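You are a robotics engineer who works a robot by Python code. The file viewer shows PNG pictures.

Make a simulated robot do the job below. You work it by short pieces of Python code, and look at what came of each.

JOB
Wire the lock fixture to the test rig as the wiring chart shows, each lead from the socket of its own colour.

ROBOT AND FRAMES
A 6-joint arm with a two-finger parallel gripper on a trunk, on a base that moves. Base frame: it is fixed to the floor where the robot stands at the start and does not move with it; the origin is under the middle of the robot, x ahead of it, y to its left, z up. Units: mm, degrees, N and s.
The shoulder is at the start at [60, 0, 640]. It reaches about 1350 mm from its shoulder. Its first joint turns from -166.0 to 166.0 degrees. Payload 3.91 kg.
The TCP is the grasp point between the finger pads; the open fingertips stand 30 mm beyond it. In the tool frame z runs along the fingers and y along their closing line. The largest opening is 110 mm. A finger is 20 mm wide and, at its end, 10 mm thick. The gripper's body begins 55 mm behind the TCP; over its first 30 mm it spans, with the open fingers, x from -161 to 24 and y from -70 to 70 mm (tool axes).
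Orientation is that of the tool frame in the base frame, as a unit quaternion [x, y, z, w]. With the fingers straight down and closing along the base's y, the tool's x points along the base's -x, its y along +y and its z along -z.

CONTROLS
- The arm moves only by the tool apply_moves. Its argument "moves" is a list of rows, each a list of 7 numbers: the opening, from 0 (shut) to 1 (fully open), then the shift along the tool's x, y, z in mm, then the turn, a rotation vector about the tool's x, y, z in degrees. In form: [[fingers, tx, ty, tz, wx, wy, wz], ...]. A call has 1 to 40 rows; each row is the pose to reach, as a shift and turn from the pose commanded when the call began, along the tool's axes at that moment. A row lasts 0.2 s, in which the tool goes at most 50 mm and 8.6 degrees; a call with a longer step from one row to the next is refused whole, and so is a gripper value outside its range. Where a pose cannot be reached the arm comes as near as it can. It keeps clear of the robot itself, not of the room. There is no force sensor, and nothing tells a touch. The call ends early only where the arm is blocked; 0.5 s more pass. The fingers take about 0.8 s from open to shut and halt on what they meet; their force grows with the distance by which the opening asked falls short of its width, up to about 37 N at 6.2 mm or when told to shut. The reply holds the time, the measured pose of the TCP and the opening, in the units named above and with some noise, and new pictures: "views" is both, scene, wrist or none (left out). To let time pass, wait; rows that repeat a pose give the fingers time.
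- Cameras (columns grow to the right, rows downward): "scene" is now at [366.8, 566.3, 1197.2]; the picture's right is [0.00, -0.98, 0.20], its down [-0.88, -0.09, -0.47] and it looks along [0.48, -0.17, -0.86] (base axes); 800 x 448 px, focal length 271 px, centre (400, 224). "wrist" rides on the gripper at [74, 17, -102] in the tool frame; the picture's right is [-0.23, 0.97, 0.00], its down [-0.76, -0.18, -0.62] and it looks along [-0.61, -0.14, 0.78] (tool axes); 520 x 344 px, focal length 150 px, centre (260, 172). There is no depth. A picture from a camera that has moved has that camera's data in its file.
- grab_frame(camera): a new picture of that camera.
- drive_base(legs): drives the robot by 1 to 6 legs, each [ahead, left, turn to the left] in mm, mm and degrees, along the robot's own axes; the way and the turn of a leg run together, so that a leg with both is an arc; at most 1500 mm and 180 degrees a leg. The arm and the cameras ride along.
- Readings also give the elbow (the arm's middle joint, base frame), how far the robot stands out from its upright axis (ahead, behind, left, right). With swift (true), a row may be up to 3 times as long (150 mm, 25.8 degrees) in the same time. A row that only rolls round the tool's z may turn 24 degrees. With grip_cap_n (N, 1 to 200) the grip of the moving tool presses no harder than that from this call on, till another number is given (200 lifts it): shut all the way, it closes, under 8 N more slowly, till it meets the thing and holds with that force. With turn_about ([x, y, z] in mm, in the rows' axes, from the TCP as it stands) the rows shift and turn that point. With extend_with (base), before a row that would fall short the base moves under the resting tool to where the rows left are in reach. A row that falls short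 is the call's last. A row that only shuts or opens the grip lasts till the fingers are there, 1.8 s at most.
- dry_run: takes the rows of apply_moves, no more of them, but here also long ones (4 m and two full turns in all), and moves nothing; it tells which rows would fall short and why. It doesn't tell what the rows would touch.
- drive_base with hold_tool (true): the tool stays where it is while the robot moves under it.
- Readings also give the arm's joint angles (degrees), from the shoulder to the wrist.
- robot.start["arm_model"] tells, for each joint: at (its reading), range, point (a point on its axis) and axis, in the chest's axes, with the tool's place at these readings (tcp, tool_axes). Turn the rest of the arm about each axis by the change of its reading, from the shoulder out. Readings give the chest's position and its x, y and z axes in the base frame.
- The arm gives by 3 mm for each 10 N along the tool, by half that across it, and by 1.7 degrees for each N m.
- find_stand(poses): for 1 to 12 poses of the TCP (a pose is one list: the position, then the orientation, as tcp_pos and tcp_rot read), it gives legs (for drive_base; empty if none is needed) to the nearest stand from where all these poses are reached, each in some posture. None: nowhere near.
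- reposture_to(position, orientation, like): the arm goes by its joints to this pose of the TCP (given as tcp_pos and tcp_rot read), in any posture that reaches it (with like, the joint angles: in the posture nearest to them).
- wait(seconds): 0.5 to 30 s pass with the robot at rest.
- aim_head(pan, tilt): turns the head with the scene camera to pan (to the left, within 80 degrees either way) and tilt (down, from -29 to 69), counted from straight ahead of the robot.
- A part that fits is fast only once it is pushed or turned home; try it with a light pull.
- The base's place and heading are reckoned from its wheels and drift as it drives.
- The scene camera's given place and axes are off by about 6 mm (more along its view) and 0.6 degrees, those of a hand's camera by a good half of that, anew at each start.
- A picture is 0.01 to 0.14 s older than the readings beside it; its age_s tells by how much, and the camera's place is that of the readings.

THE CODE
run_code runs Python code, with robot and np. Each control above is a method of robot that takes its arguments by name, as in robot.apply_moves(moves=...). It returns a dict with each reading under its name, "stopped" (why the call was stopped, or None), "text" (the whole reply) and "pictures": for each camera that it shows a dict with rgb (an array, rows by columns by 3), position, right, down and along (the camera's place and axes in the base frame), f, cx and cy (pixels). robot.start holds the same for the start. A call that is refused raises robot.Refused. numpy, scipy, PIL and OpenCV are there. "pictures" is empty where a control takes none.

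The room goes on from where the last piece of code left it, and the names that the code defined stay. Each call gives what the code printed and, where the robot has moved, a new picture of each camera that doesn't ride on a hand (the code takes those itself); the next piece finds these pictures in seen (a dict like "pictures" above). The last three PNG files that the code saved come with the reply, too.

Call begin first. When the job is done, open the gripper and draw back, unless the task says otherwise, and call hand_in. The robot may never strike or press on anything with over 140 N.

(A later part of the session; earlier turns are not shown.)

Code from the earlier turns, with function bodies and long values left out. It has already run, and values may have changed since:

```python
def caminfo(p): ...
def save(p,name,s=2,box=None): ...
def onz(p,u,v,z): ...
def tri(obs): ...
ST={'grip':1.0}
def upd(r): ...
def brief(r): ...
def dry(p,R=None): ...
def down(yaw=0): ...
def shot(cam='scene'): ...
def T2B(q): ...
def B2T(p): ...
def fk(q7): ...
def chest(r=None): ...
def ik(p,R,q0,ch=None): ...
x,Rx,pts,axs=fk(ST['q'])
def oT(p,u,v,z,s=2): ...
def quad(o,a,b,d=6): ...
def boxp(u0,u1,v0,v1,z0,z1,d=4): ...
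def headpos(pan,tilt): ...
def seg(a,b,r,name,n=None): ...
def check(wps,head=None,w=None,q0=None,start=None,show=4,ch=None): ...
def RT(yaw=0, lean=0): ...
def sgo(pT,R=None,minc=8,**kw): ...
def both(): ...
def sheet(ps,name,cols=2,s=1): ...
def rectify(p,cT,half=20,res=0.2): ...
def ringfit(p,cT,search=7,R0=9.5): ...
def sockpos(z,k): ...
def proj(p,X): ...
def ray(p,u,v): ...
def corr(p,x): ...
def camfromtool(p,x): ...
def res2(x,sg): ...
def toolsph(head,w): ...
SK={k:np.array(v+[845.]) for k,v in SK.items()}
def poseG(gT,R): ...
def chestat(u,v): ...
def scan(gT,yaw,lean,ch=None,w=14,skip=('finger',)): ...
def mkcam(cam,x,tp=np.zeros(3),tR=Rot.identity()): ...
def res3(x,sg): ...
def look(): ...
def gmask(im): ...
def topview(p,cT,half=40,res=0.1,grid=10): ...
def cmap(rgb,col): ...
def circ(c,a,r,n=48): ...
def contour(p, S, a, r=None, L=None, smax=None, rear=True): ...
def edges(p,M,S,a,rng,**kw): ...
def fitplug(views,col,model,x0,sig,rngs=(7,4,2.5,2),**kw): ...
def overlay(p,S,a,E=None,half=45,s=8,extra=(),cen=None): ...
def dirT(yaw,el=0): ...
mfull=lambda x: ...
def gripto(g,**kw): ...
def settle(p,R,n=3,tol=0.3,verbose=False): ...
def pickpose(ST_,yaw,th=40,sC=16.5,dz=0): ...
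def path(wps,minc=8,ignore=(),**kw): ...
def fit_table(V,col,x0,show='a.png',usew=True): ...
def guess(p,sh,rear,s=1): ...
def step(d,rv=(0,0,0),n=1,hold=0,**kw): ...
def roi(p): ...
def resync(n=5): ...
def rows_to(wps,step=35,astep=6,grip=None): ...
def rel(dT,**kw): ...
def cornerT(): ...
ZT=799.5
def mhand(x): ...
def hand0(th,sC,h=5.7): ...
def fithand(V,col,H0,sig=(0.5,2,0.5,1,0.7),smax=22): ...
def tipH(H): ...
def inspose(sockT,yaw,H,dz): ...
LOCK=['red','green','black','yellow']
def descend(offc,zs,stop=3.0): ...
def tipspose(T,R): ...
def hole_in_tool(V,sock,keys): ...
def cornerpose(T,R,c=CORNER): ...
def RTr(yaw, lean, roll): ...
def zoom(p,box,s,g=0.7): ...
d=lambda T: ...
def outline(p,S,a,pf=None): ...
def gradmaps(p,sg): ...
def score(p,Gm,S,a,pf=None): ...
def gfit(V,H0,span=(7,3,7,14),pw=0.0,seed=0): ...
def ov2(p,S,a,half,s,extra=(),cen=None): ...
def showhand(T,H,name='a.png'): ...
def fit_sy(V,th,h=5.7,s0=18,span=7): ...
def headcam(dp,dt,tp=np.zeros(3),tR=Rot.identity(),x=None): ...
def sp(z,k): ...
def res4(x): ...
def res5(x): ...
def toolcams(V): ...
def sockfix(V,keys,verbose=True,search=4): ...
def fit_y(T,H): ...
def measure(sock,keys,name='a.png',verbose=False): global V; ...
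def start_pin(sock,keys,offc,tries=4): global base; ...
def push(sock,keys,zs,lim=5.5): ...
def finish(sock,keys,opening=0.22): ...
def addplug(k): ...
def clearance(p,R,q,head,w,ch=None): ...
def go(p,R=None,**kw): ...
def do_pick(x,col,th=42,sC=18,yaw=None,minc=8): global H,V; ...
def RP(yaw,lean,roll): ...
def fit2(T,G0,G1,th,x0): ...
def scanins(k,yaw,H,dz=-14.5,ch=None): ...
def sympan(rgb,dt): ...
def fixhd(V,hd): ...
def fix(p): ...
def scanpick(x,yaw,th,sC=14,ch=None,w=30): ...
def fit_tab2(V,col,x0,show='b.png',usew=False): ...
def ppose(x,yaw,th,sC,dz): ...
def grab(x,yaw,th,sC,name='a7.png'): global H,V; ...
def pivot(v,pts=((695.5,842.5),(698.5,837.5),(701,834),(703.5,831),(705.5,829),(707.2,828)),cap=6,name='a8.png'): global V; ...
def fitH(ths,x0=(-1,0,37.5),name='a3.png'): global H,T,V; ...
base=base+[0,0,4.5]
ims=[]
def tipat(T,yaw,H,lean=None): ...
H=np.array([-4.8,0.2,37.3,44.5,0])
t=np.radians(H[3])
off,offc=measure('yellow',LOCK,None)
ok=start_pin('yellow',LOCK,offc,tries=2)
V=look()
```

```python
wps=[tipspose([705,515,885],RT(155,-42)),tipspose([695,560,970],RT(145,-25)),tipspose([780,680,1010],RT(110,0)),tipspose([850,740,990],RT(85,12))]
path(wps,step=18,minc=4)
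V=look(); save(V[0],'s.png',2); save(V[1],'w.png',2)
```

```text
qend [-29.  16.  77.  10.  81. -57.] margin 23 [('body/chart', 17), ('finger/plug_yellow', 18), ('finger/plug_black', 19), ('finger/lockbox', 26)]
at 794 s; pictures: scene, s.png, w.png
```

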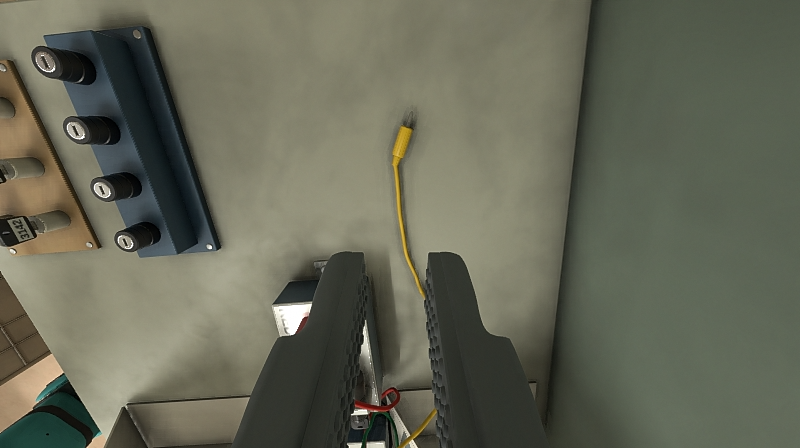

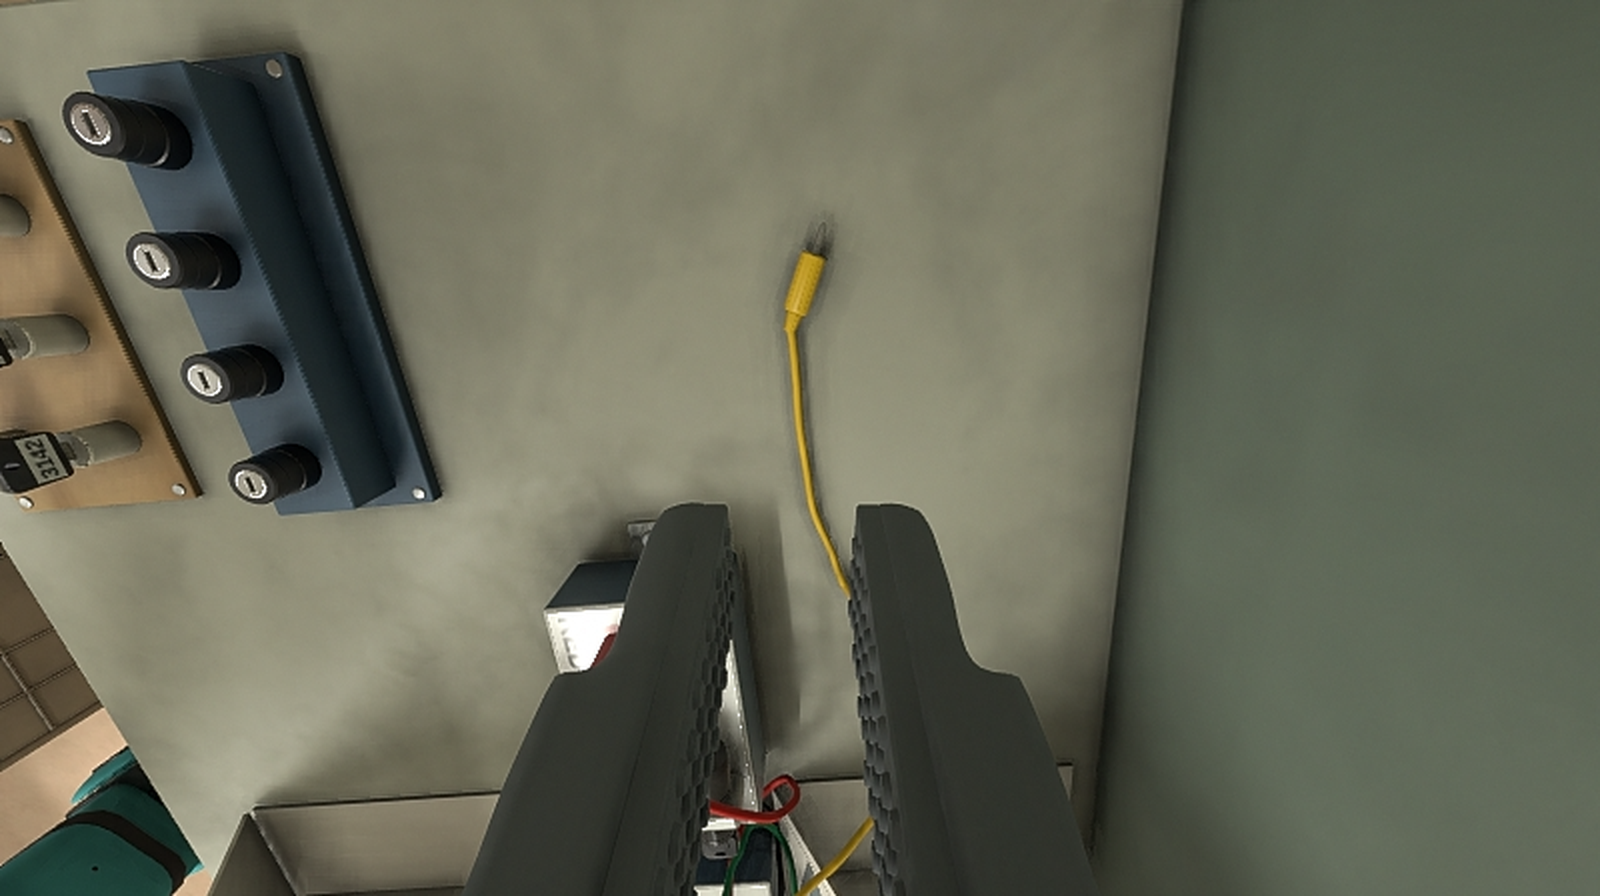

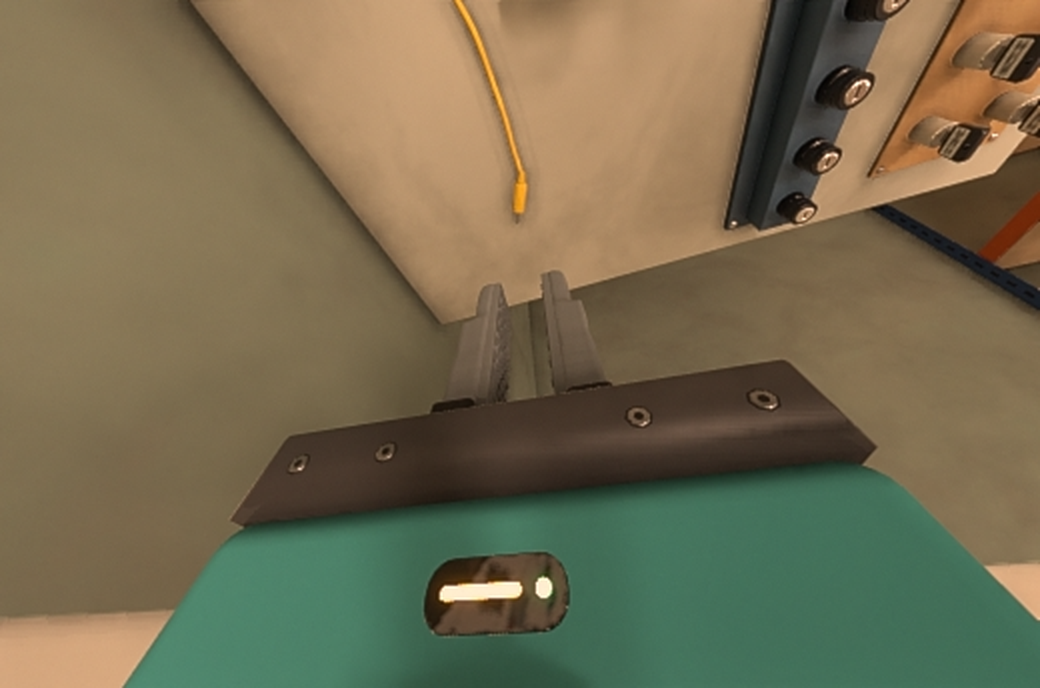

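```python
yC=fit_tab2(V,'yellow',guess(V[0],(814,255),(795,313),2),'b1.png')
for yaw in (yC[2],yC[2]+12,yC[2]+24):
    for th in (40,44,48): scanpick(yC,round(yaw),th,14,w=28)
```

```text
plug [864.25 786.82  66.18 795.75] 34 34 0.05
on table [863.96 786.73 805.2 ] 66.180927642794
66 40 q[-25, 13, 109, 64, 33, -89] m38 wcam/lockbox -18 wcam/lock -1 fore/chart 7 wcam/plug_red 7
66 44 q[-26, 13, 107, 55, 34, -80] m40 wcam/lockbox -17 wcam/lock 0 wcam/plug_red 9 fore/chart 16
66 48 q[-27, 13, 105, 46, 35, -72] m42 wcam/lockbox -7 wcam/lock 2 wcam/plug_red 13 fore/chart 24
78 40 q[-23, 15, 106, 63, 45, -96] m41 wcam/lockbox -17 wcam/lock -4 fore/chart -1 wcam/table 16
78 44 q[-24, 15, 104, 56, 45, -90] m43 wcam/lockbox -17 wcam/lock -3 fore/chart 8 wcam/plug_red 19
78 48 q[-25, 15, 103, 49, 45, -84] m44 wcam/lockbox -7 wcam/lock 0 fore/chart 18 wcam/plug_red 21
90 40 q[-22, 18, 102, 60, 55, -102] m45 wcam/lockbox -3 fore/chart 0 wcam/lock 7 fore0/chart 13
90 44 q[-23, 18, 101, 54, 55, -97] m46 wcam/lockbox -3 wcam/lock 7 fore/chart 8 fore0/chart 19
90 48 q[-24, 18, 99, 49, 55, -93] m48 wcam/lockbox 0 wcam/lock 8 fore/chart 17 fore0/chart 25
at 794 s; pictures: b1.png
```

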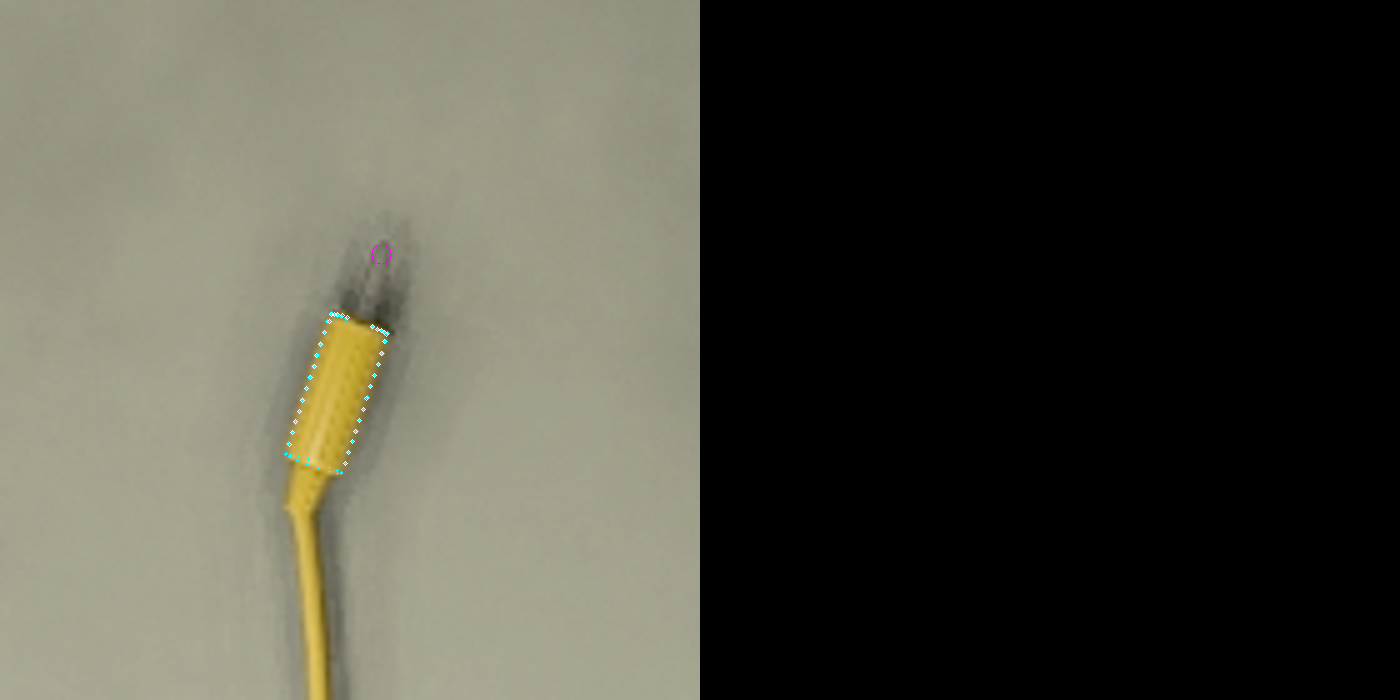

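```python
for yaw in (36,44,52):
    for th in (42,48,54): scanpick(yC,yaw,th,14,w=30)
for yaw in (100,108):
    for th in (50,56): scanpick(yC,yaw,th,14,w=30)
scanpick(yC,66,60,14,w=26);scanpick(yC,56,60,14,w=26)
for Hs in ([-1,0,38,14,0],[1,0,38,6,0]):
    for yaw in (-55,-48,-40,-30,35,45): scanins('STOP',yaw,np.array(Hs))
```

```text
36 42 q[-33, 10, 112, 12, 10, -14] m35 wcam/table 22 wcam/lockbox 25 body/lockbox 26 body/plug_red 30
36 48 q[-33, 11, 109, 6, 18, -8] m38 wcam/lockbox 30 body/lockbox 37 wcam/table 37 wcam/plug_red 44
36 54 q[-33, 12, 106, 4, 26, -6] m41 wcam/lockbox 39 wcam/plug_red 47 body/lockbox 49 wcam/table 52
44 42 q[-31, 10, 111, 42, 14, -50] m36 wcam/lockbox 9 wcam/table 22 body/lockbox 22 wcam/plug_red 24
44 48 q[-31, 11, 108, 24, 21, -33] m39 wcam/lockbox 15 wcam/plug_red 27 body/lockbox 35 wcam/table 37
44 54 q[-31, 12, 105, 15, 28, -24] m42 wcam/lockbox 26 wcam/plug_red 33 wcam/lock 45 body/lockbox 49
52 42 q[-29, 11, 111, 54, 21, -68] m36 wcam/lockbox -5 wcam/plug_red 12 wrist/plug_red 21 wcam/lock 21
52 48 q[-29, 12, 108, 37, 25, -51] m39 wcam/lockbox 3 wcam/plug_red 17 wcam/lock 24 wcam/table 37
52 54 q[-30, 13, 105, 25, 31, -40] m42 wcam/lockbox 17 wcam/plug_red 24 wcam/lock 28 fore/chart 50
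100 50 q[-23, 20, 96, 45, 62, -97] m51 fore0/chart 18 fore/chart 23 wcam/lockbox 25 wcam/lock 32
100 56 q[-25, 20, 94, 38, 62, -92] m53 fore0/chart 28 wcam/lockbox 32 fore/chart 34 wcam/lock 34
108 50 q[-23, 22, 93, 44, 68, -103] m47 fore0/chart 13 fore/chart 24 wcam/table 43 body/lockbox 44
108 56 q[-25, 21, 92, 37, 67, -98] m48 fore0/chart 24 fore/chart 35 wcam/lockbox 48 wcam/lock 53
66 60 q[-29, 15, 100, 26, 43, -53] m47 wcam/lock 23 wcam/lockbox 24 wcam/plug_red 29 fore/chart 50
56 60 q[-30, 14, 101, 20, 39, -39] m46 wcam/lockbox 29 wcam/lock 32 wcam/plug_red 32 fore/chart 57
STOP -55 q[-4, 2, 108, 12, 77, 56] m38 body/chart 11 fore/chart 24 head/plug_IGNITION 25 head/ign 34
STOP -48 q[-4, 3, 108, 11, 78, 49] m37 body/chart 18 fore/chart 25 head/ign 27 head/plug_IGNITION 33
STOP -40 q[-5, 3, 107, 10, 80, 42] m35 head/ign 21 body/chart 24 fore/chart 27 headpivot/ign 42
STOP -30 q[-6, 4, 106, 8, 81, 34] m34 head/ign 14 fore/chart 29 body/chart 31 headpivot/ign 32
STOP 35 q[-11, 4, 106, -6, 83, -22] m32 head/ign 17 head/lock 21 fore/chart 28 wcam/chart 35
STOP 45 q[-12, 4, 106, -8, 82, -31] m33 head/lock 18 head/ign 26 fore/chart 26 head/plug_yellow 32
STOP -55 q[-7, 0, 110, 5, 73, 60] m37 body/chart 2 fore/chart 21 head/plug_IGNITION 35 wrist/chart 43
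STOP -48 q[-7, 1, 109, 5, 73, 53] m38 body/chart 7 fore/chart 22 head/ign 39 head/plug_IGNITION 41
STOP -40 q[-7, 1, 109, 5, 74, 46] m38 body/chart 11 fore/chart 23 head/ign 35 wrist/chart 46
STOP -30 q[-7, 1, 109, 4, 75, 36] m38 body/chart 17 fore/chart 24 head/ign 31 wrist/chart 48
STOP 35 q[-10, 2, 108, -3, 75, -24] m39 wcam/chart 22 fore/chart 24 head/lock 32 head/ign 33
STOP 45 q[-10, 1, 109, -4, 75, -33] m38 wcam/chart 21 fore/chart 23 head/lock 30 head/plug_yellow 38
at 794 s; pictures: none, as the robot has not moved
```

```python
gripto(0.3)
wps=[tipspose([860,775,940],RT(55,28)),ppose(yC,43,52,17,70),ppose(yC,41,45,17,16)]
check(wps+[ppose(yC,41,45,17,0)],show=6)
path(wps,step=12)
V=look(); yC=fit_tab2(V,'yellow',yC,'b1.png'); save(V[1],'w.png',2)
```

```text
qend [-31.  10.   0. 110.  25.  16. -30.] jointmargin 37 idx 3 jump 7 [('finger/table', 2), ('wcam/lockbox', 14), ('body/lockbox', 28), ('wcam/plug_red', 29), ('wcam/table', 30), ('body/lock', 33)]
qend [-31.  10. 109.  22.  17. -28.] margin 38 [('finger/table', 18), ('wcam/lockbox', 20), ('wcam/plug_red', 29), ('body/lockbox', 41)]
plug [861.27 787.68  66.12 806.42] 34 32 0.11
on table [861.27 787.86 805.2 ] 66.11855816089896
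at 802 s; pictures: scene, b1.png, w.png
```

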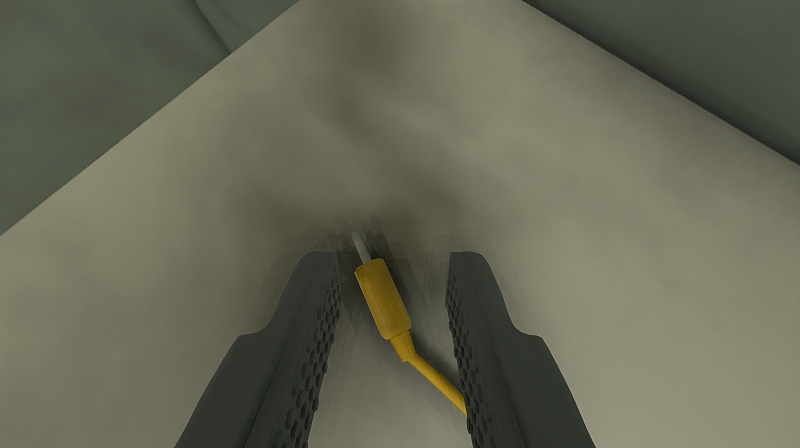

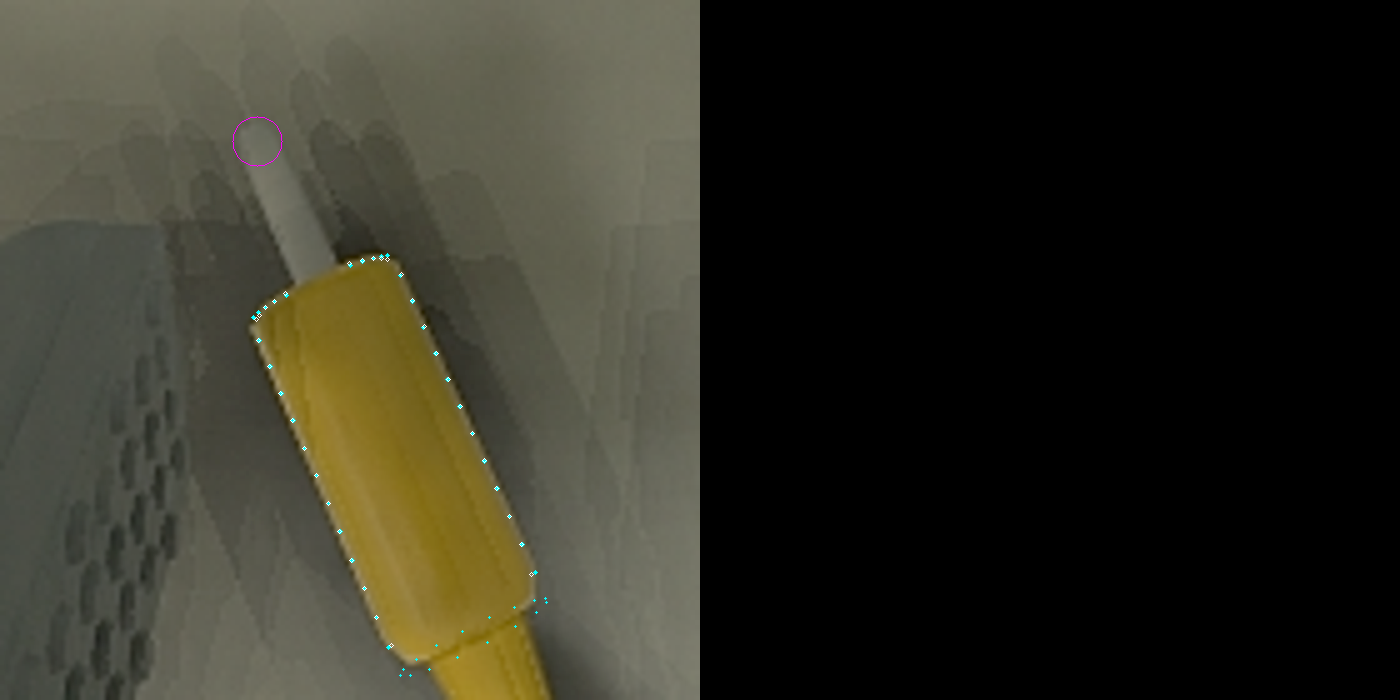

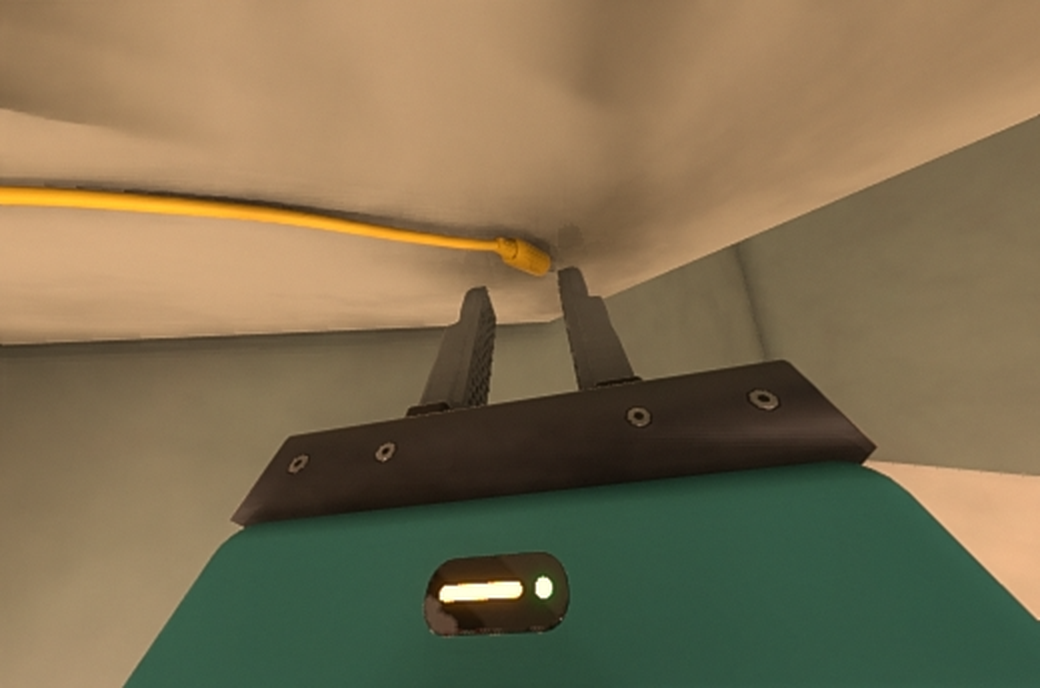

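```python
grab(yC,41,45,16.5)
```

```text
qend [-32.  10. 110.  24.  16. -29.] margin 37 [('wcam/lockbox', 16), ('body/lockbox', 31), ('wcam/plug_red', 31), ('wcam/table', 33)]
corner [855.32 774.01 800.77] [0.71 1.1  1.82]
w 10.4
[-3.03  0.05 34.54 45.    0.  ] 12.426406963914634 27.28502067081087
at 806 s; pictures: scene, a7.png
```

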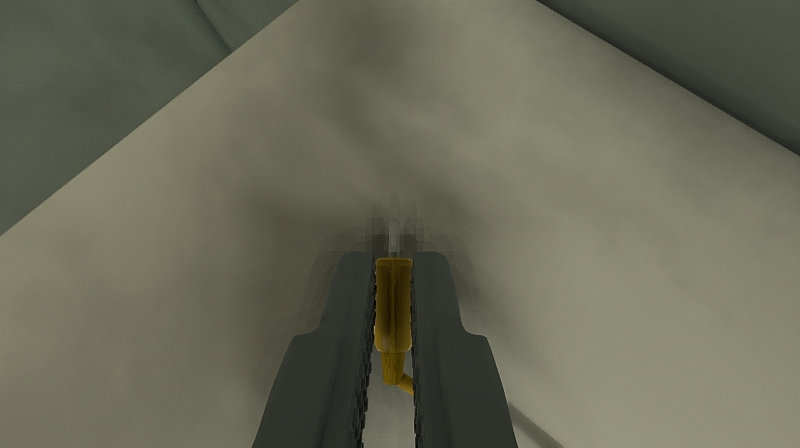

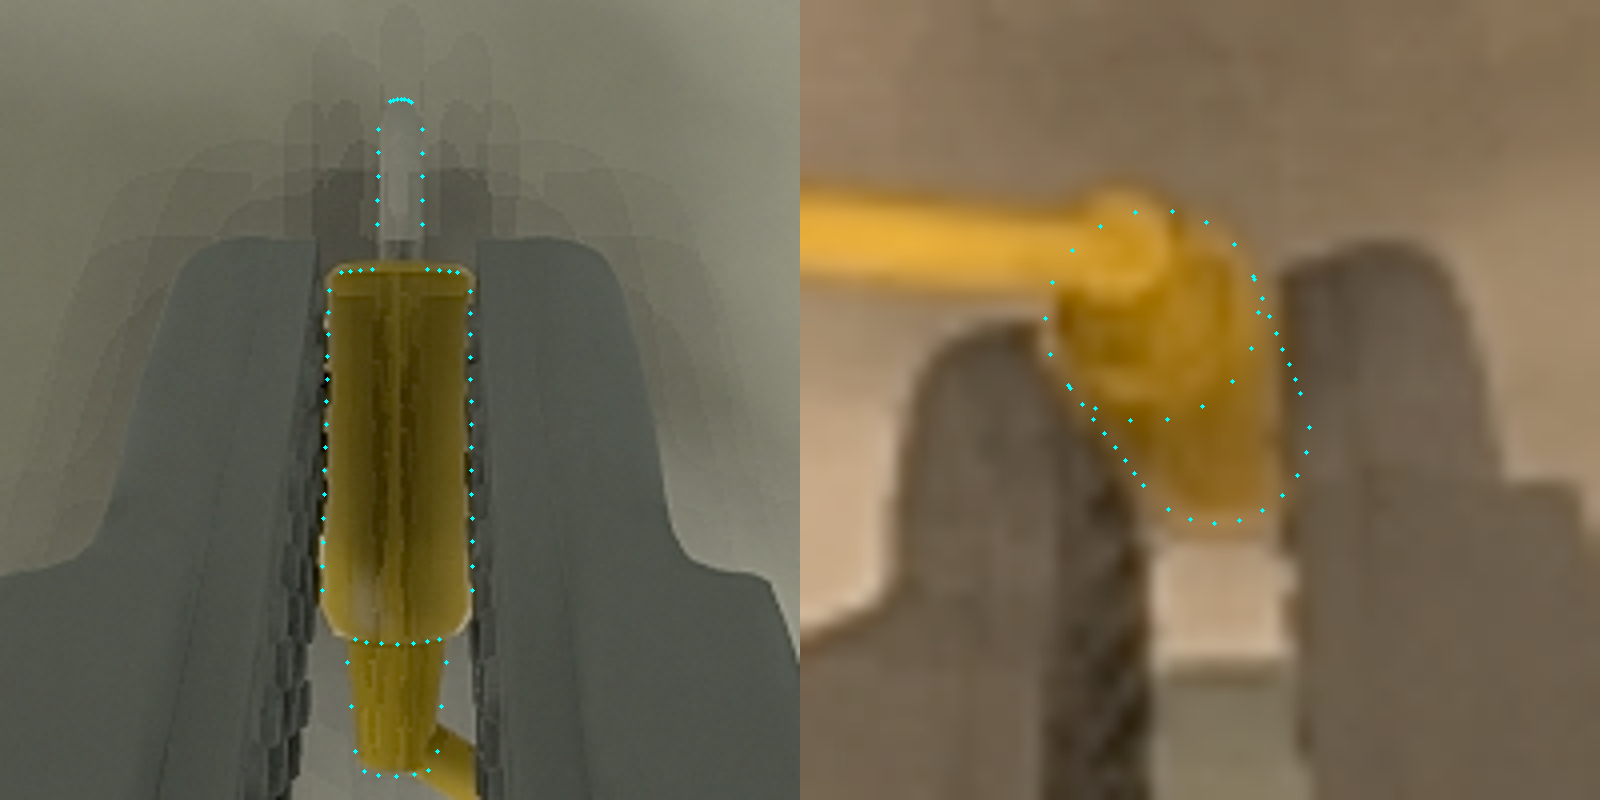

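```python
wps=[tipspose([850,765,860],RT(48,35)),tipspose([810,700,880],RT(75,10)),tipspose([788,668,850],RT(90,0))]
check(wps+[tipspose([788,648,825],RT(90,0))],show=7)
path(wps,step=12,ignore=(('finger','table'),)); V=look(); save(V[0],'s.png',2); save(V[1],'w.png',2); print(sockfix(V,LOCK,True))
```

```text
qend [-28.  11.   0. 101.  -0.  69. -62.] jointmargin 41 idx 3 jump 9 [('finger/lockbox', 0), ('finger/lock', 22), ('wcam/plug_red', 24), ('finger/plug_red', 25), ('finger/table', 25), ('body/plug_red', 29), ('wcam/lockbox', 38)]
qend [-29.  11.  97.  -0.  72. -60.] margin 41 [('finger/lockbox', 21), ('wcam/plug_red', 24), ('wcam/lockbox', 38), ('finger/plug_red', 42)]
   wrist red [-0.51  0.43] r 9.61 inl 0.61
  fix [ 0.48 -0.4  -0.05 -0.   -0.    0.01  0.    0.  ] n 1 rms 0.034117653491098895
(array([ 0.48, -0.4 , -0.05, -0.  , -0.  ,  0.01]), (0, 1))
at 811 s; pictures: scene, s.png, w.png
```

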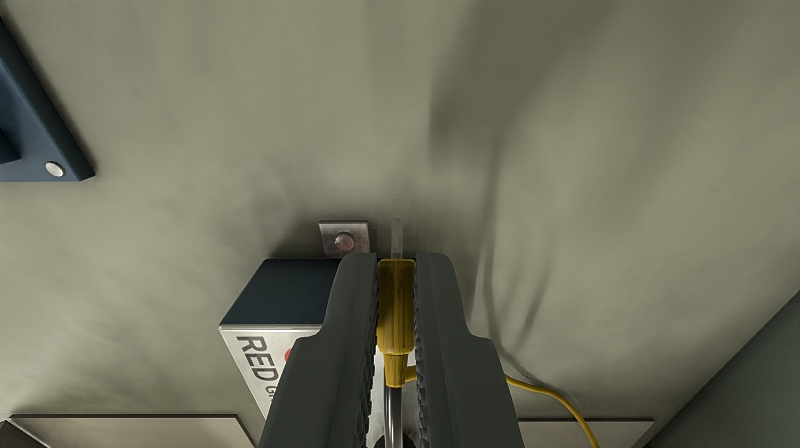

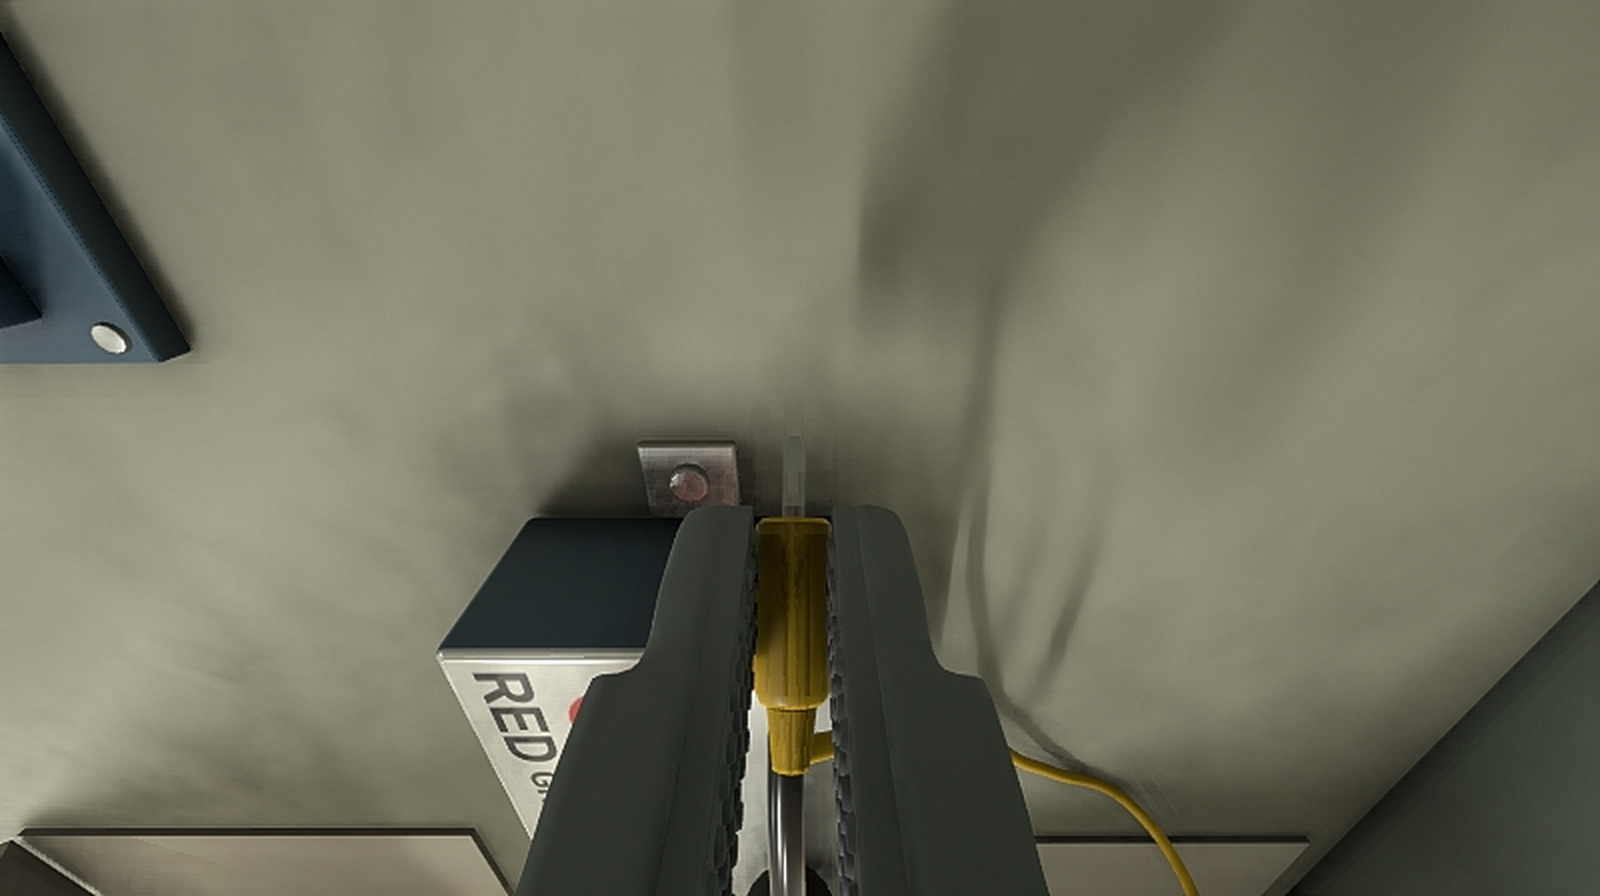

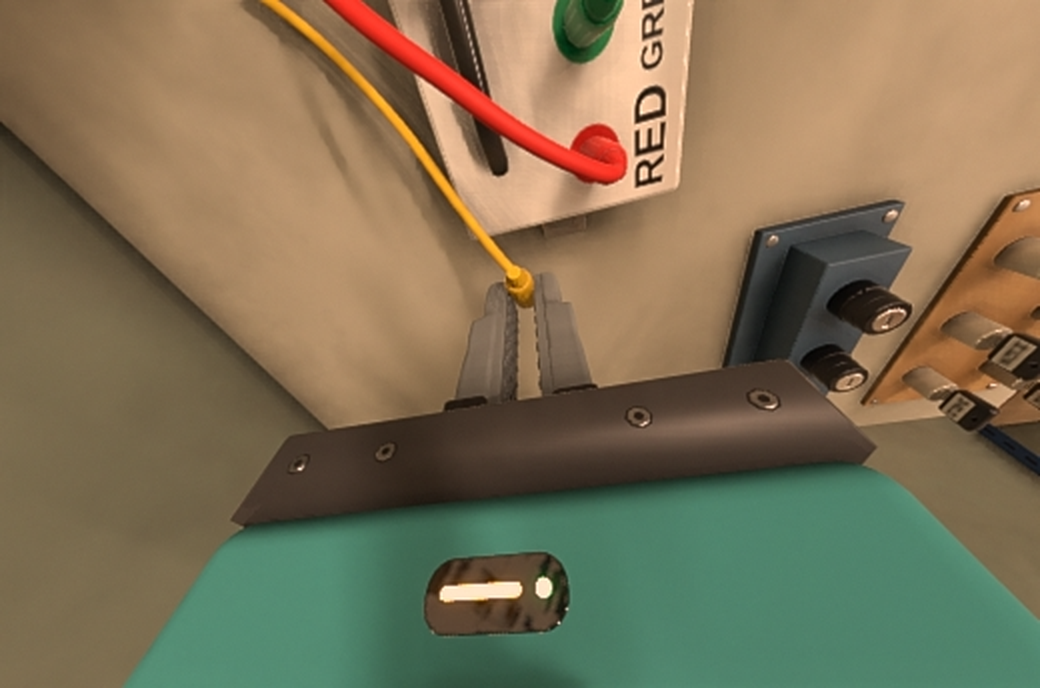

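```python
a_=oT(V[0],560,518,ZT,2); b_=oT(V[0],560,656,844.5,2); print(a_,b_,oT(V[0],736,443,802,2))
WV=637.5
assert abs(a_[1]-WV)<2.5
pts=[(22,836.5),(18.5,832.5),(16,829.5),(13.5,827),(11.5,825.5),(10,825),(8.6,825)]
go(*tipspose([788,WV+pts[0][0],pts[0][1]],RT(90,0)),step=4,blend=0)
gripto(0.0,grip_cap_n=6); ims=[]
for d,z in pts[1:]:
    go(*tipspose([788,WV+d,z],RT(90,0)),step=2,blend=0)
    V=look(); print(d,z,ST['err'],ST['w']); ims.append(zoom(V[0],(350,200,450,420),3))
    if np.linalg.norm(ST['err'])>6: break
sheet(ims,'a8.png',cols=len(ims))
```

```text
[722.68 634.72 799.5 ] [740.4 635.1 844.5] [772.68 659.63 802.  ]
Traceback (most recent call last):
  File "code163", line 3, in <module>
    assert abs(a_[1]-WV)<2.5
           ^^^^^^^^^^^^^^^^^
AssertionError
at 811 s; pictures: none, as the robot has not moved
```

```python
print(V[0]['hd'])
WV=636.0
pts=[(22,836.5),(18.5,832.5),(16,829.5),(13.5,827),(11.5,825.5),(10,825),(8.6,825)]
go(*tipspose([788,WV+pts[0][0],pts[0][1]],RT(90,0)),step=4,blend=0)
gripto(0.0,grip_cap_n=6); ims=[]
for d,z in pts[1:]:
    go(*tipspose([788,WV+d,z],RT(90,0)),step=2,blend=0)
    V=look(); print(d,z,ST['err'],ST['w']); ims.append(zoom(V[0],(350,200,450,420),3))
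    if np.linalg.norm(ST['err'])>4.5: break
sheet(ims,'a8.png',cols=len(ims))
```

```text
[-0.27  0.34]
18.5 832.5 [-0.18  1.18  0.4 ] 11.0
16 829.5 [-0.17  2.16 -0.9 ] 11.0
13.5 827 [-0.62  0.49 -0.6 ] 11.2
11.5 825.5 [-0.3   1.13 -1.6 ] 10.7
10 825 [-0.2   2.62 -1.3 ] 10.8
8.6 825 [-0.3   4.03 -1.2 ] 10.7
at 821 s; pictures: scene, a8.png
```

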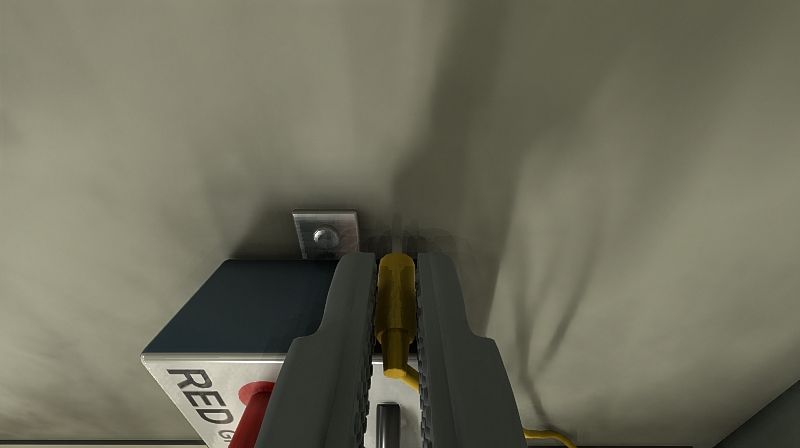

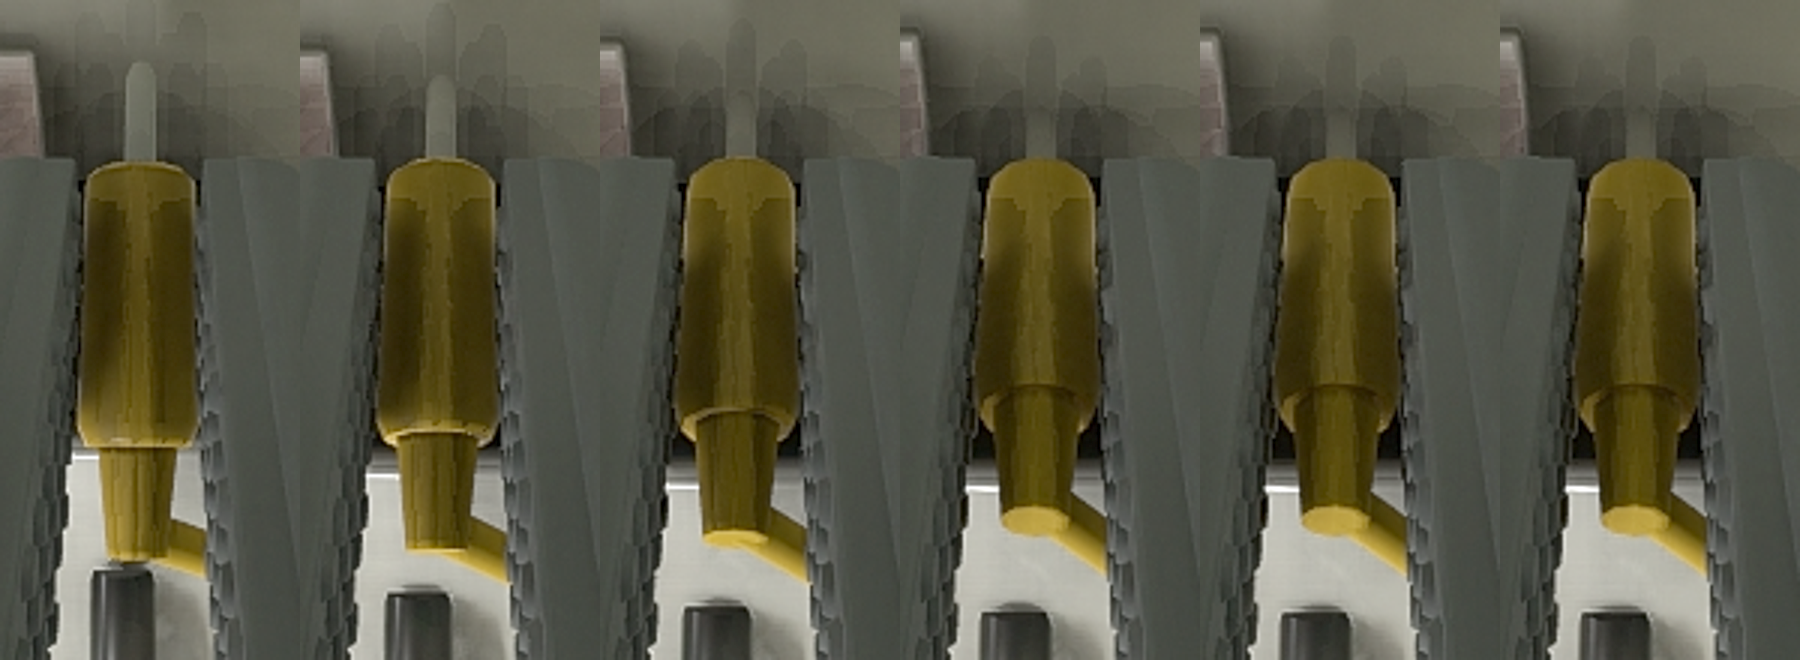

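```python
go(*tipspose([788,648.5,825],RT(90,0)),step=2,blend=0)
gripto(0.0,grip_cap_n=200); print(ST['w'])
go(*tipspose([788,658,834],RT(90,0)),step=4,blend=0)
go(*tipspose([788,655,900],RT(90,0)),step=10,blend=0)
fitH(range(-4,14,2),x0=(2,0,37))
```

```text
10.3
-4 [ 2.17  0.17 39.1 ] 39.4 25.9 13.5 [ 3.18  0.17 53.67]
-2 [ 2.59  0.13 39.82] 40.4 26.2 14.2 [ 3.1   0.13 54.42]
0 [ 1.46  0.03 38.26] 41.8 27.0 14.8 [ 1.46  0.03 52.86]
2 [ 1.59  0.14 38.96] 45.0 29.6 15.4 [ 1.08  0.14 53.55]
4 [ 0.82  0.11 37.64] 47.2 31.6 15.5 [-0.19  0.11 52.21]
6 [ 0.48  0.06 37.  ] 48.5 32.5 16.0 [-1.05  0.06 51.52]
8 [-0.04  0.01 37.36] 48.8 32.7 16.1 [-2.07  0.01 51.81]
10 [ 0.18  0.09 38.12] 49.5 34.4 15.1 [-2.35  0.09 52.5 ]
12 [ 1.36  0.23 39.41] 49.6 35.8 13.9 [-1.68  0.23 53.69]
H [ 1.36  0.23 39.41 12.    0.  ]
at 826 s; pictures: scene, a3.png
```

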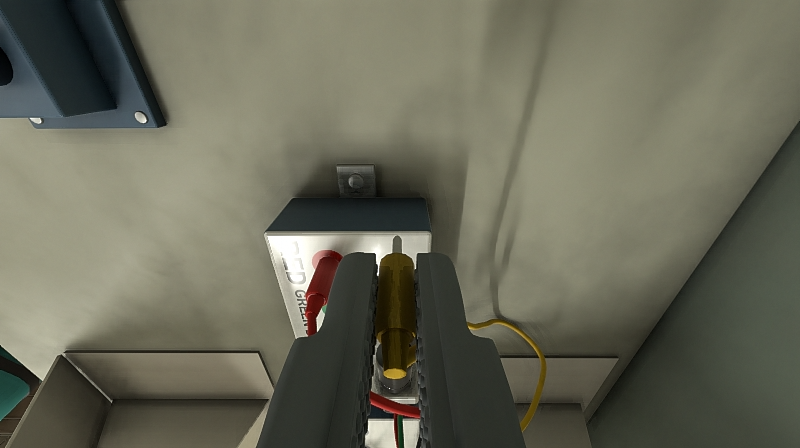

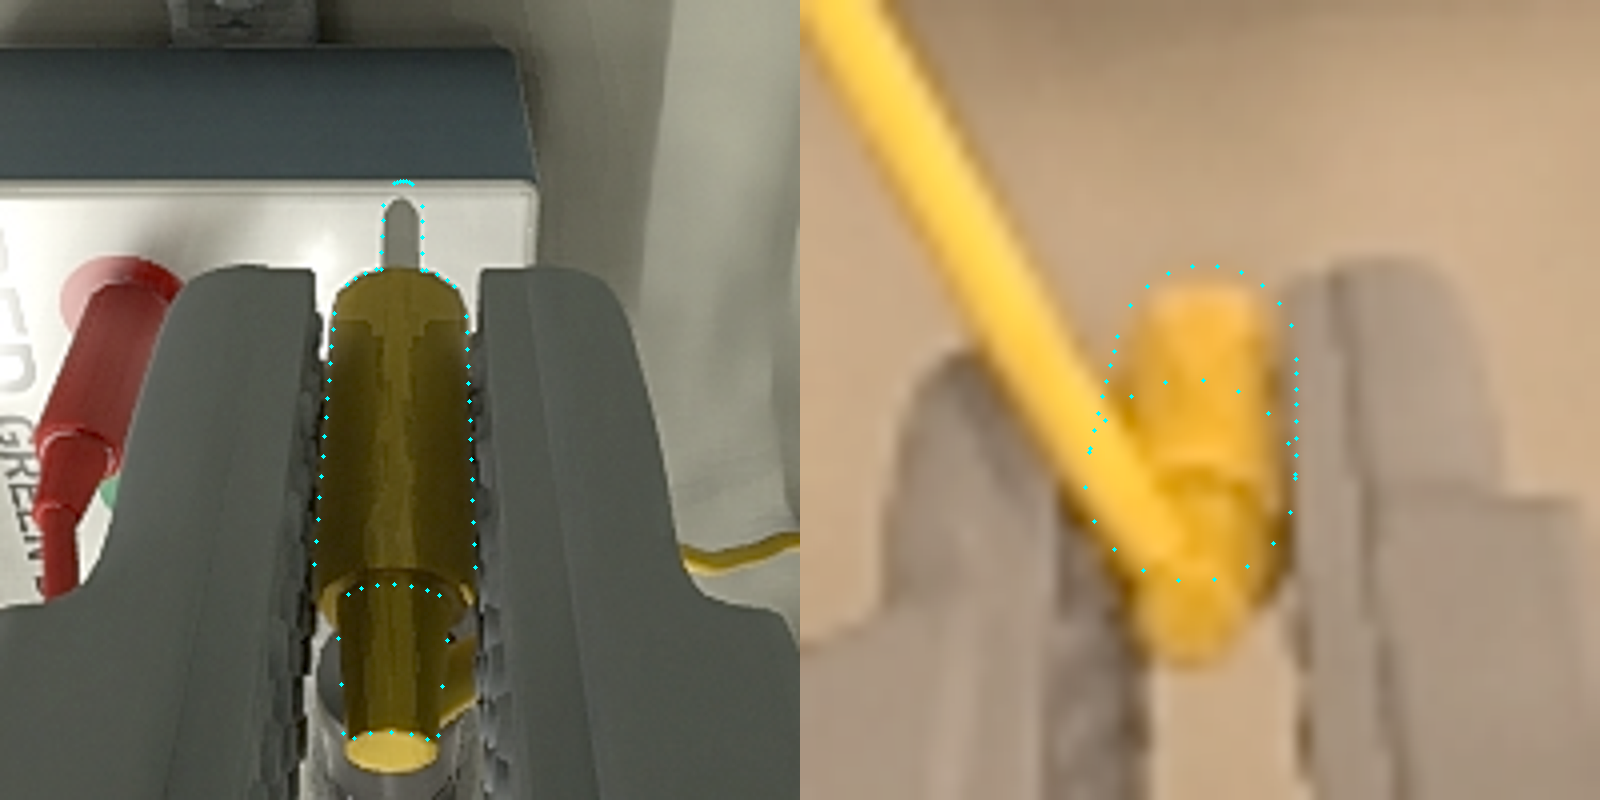

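```python
H=np.array([0.6,0.1,37.2,5,0])
wps=[tipspose([795,640,985],RT(85,0)),tipspose([795,520,1010],RT(65,-3)),tipspose([770,435,985],RT(45,-5))]
check(wps+[inspose(SK['STOP'],40,H,70),inspose(SK['STOP'],40,H,-14.5)],show=8)
path(wps,step=12); V=look(); save(V[1],'w.png',2)
```

```text
qend [-10.   1.   0. 109.  -3.  74. -29.] jointmargin 26 idx 5 jump 4 [('finger/rig', 6), ('finger/plug_BATTERY', 15), ('wcam/chart', 19), ('fore/chart', 22), ('head/lock', 33), ('head/ign', 37), ('body/chart', 39), ('head/plug_yellow', 43)]
qend [-11.   1.  95.  -3.  88. -33.] margin 26 [('finger/plug_red', 58), ('finger/lock', 68), ('finger/plug_green', 78), ('finger/lockbox', 83)]
at 833 s; pictures: scene, w.png
```

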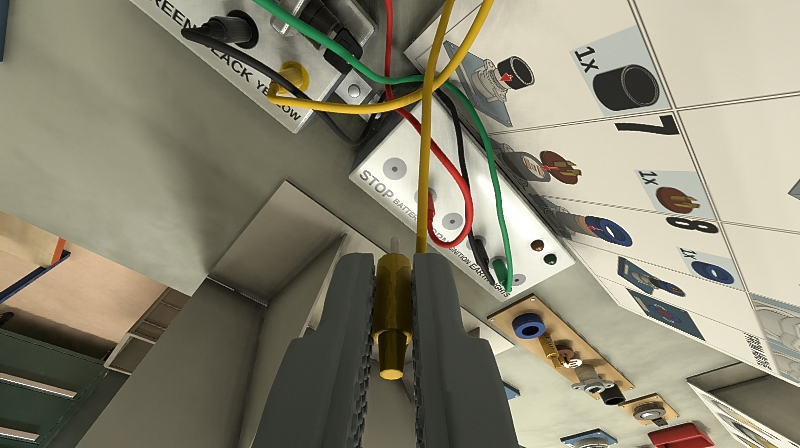

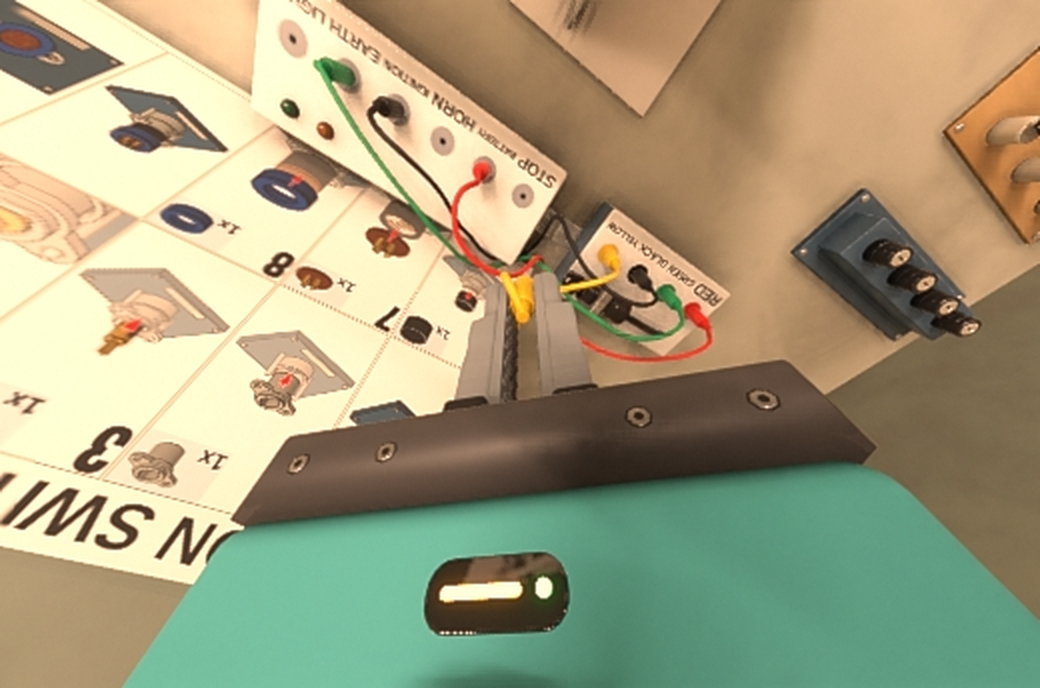

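```python
path([inspose(SK['STOP'],36,H,70)],step=10); V0=look()
path([inspose(SK['STOP'],36,H,20)],step=8)
fitH(range(0,12,2),x0=(1,0,37)); sheet([V0[0],V0[1],V[0],V[1]],'a5.png')
```

```text
qend [-10.  -0. 102.  -2.  83. -25.] margin 29 [('wcam/chart', 44), ('finger/plug_BATTERY', 58), ('finger/chart', 59), ('head/ign', 78)]
qend [-10.   0. 106.  -2.  78. -25.] margin 34 [('finger/plug_BATTERY', 17), ('finger/rig', 40), ('wcam/chart', 42), ('fore/chart', 47)]
0 [ 2.06  0.09 39.12] 40.1 25.9 14.2 [ 2.06  0.09 53.72]
2 [ 1.28  0.01 38.65] 43.7 29.3 14.4 [ 0.77  0.01 53.24]
4 [ 1.03  0.   37.93] 46.4 31.7 14.7 [ 0.01  0.   52.49]
6 [ 0.45  0.   37.14] 49.7 35.1 14.7 [-1.07  0.   51.66]
8 [ 0.99  0.11 38.09] 49.7 34.7 15.0 [-1.05  0.11 52.55]
10 [ 0.73  0.11 38.51] 46.6 32.2 14.5 [-1.8   0.11 52.88]
H [ 0.99  0.11 38.09  8.    0.  ]
at 839 s; pictures: scene, a3.png, a5.png
```

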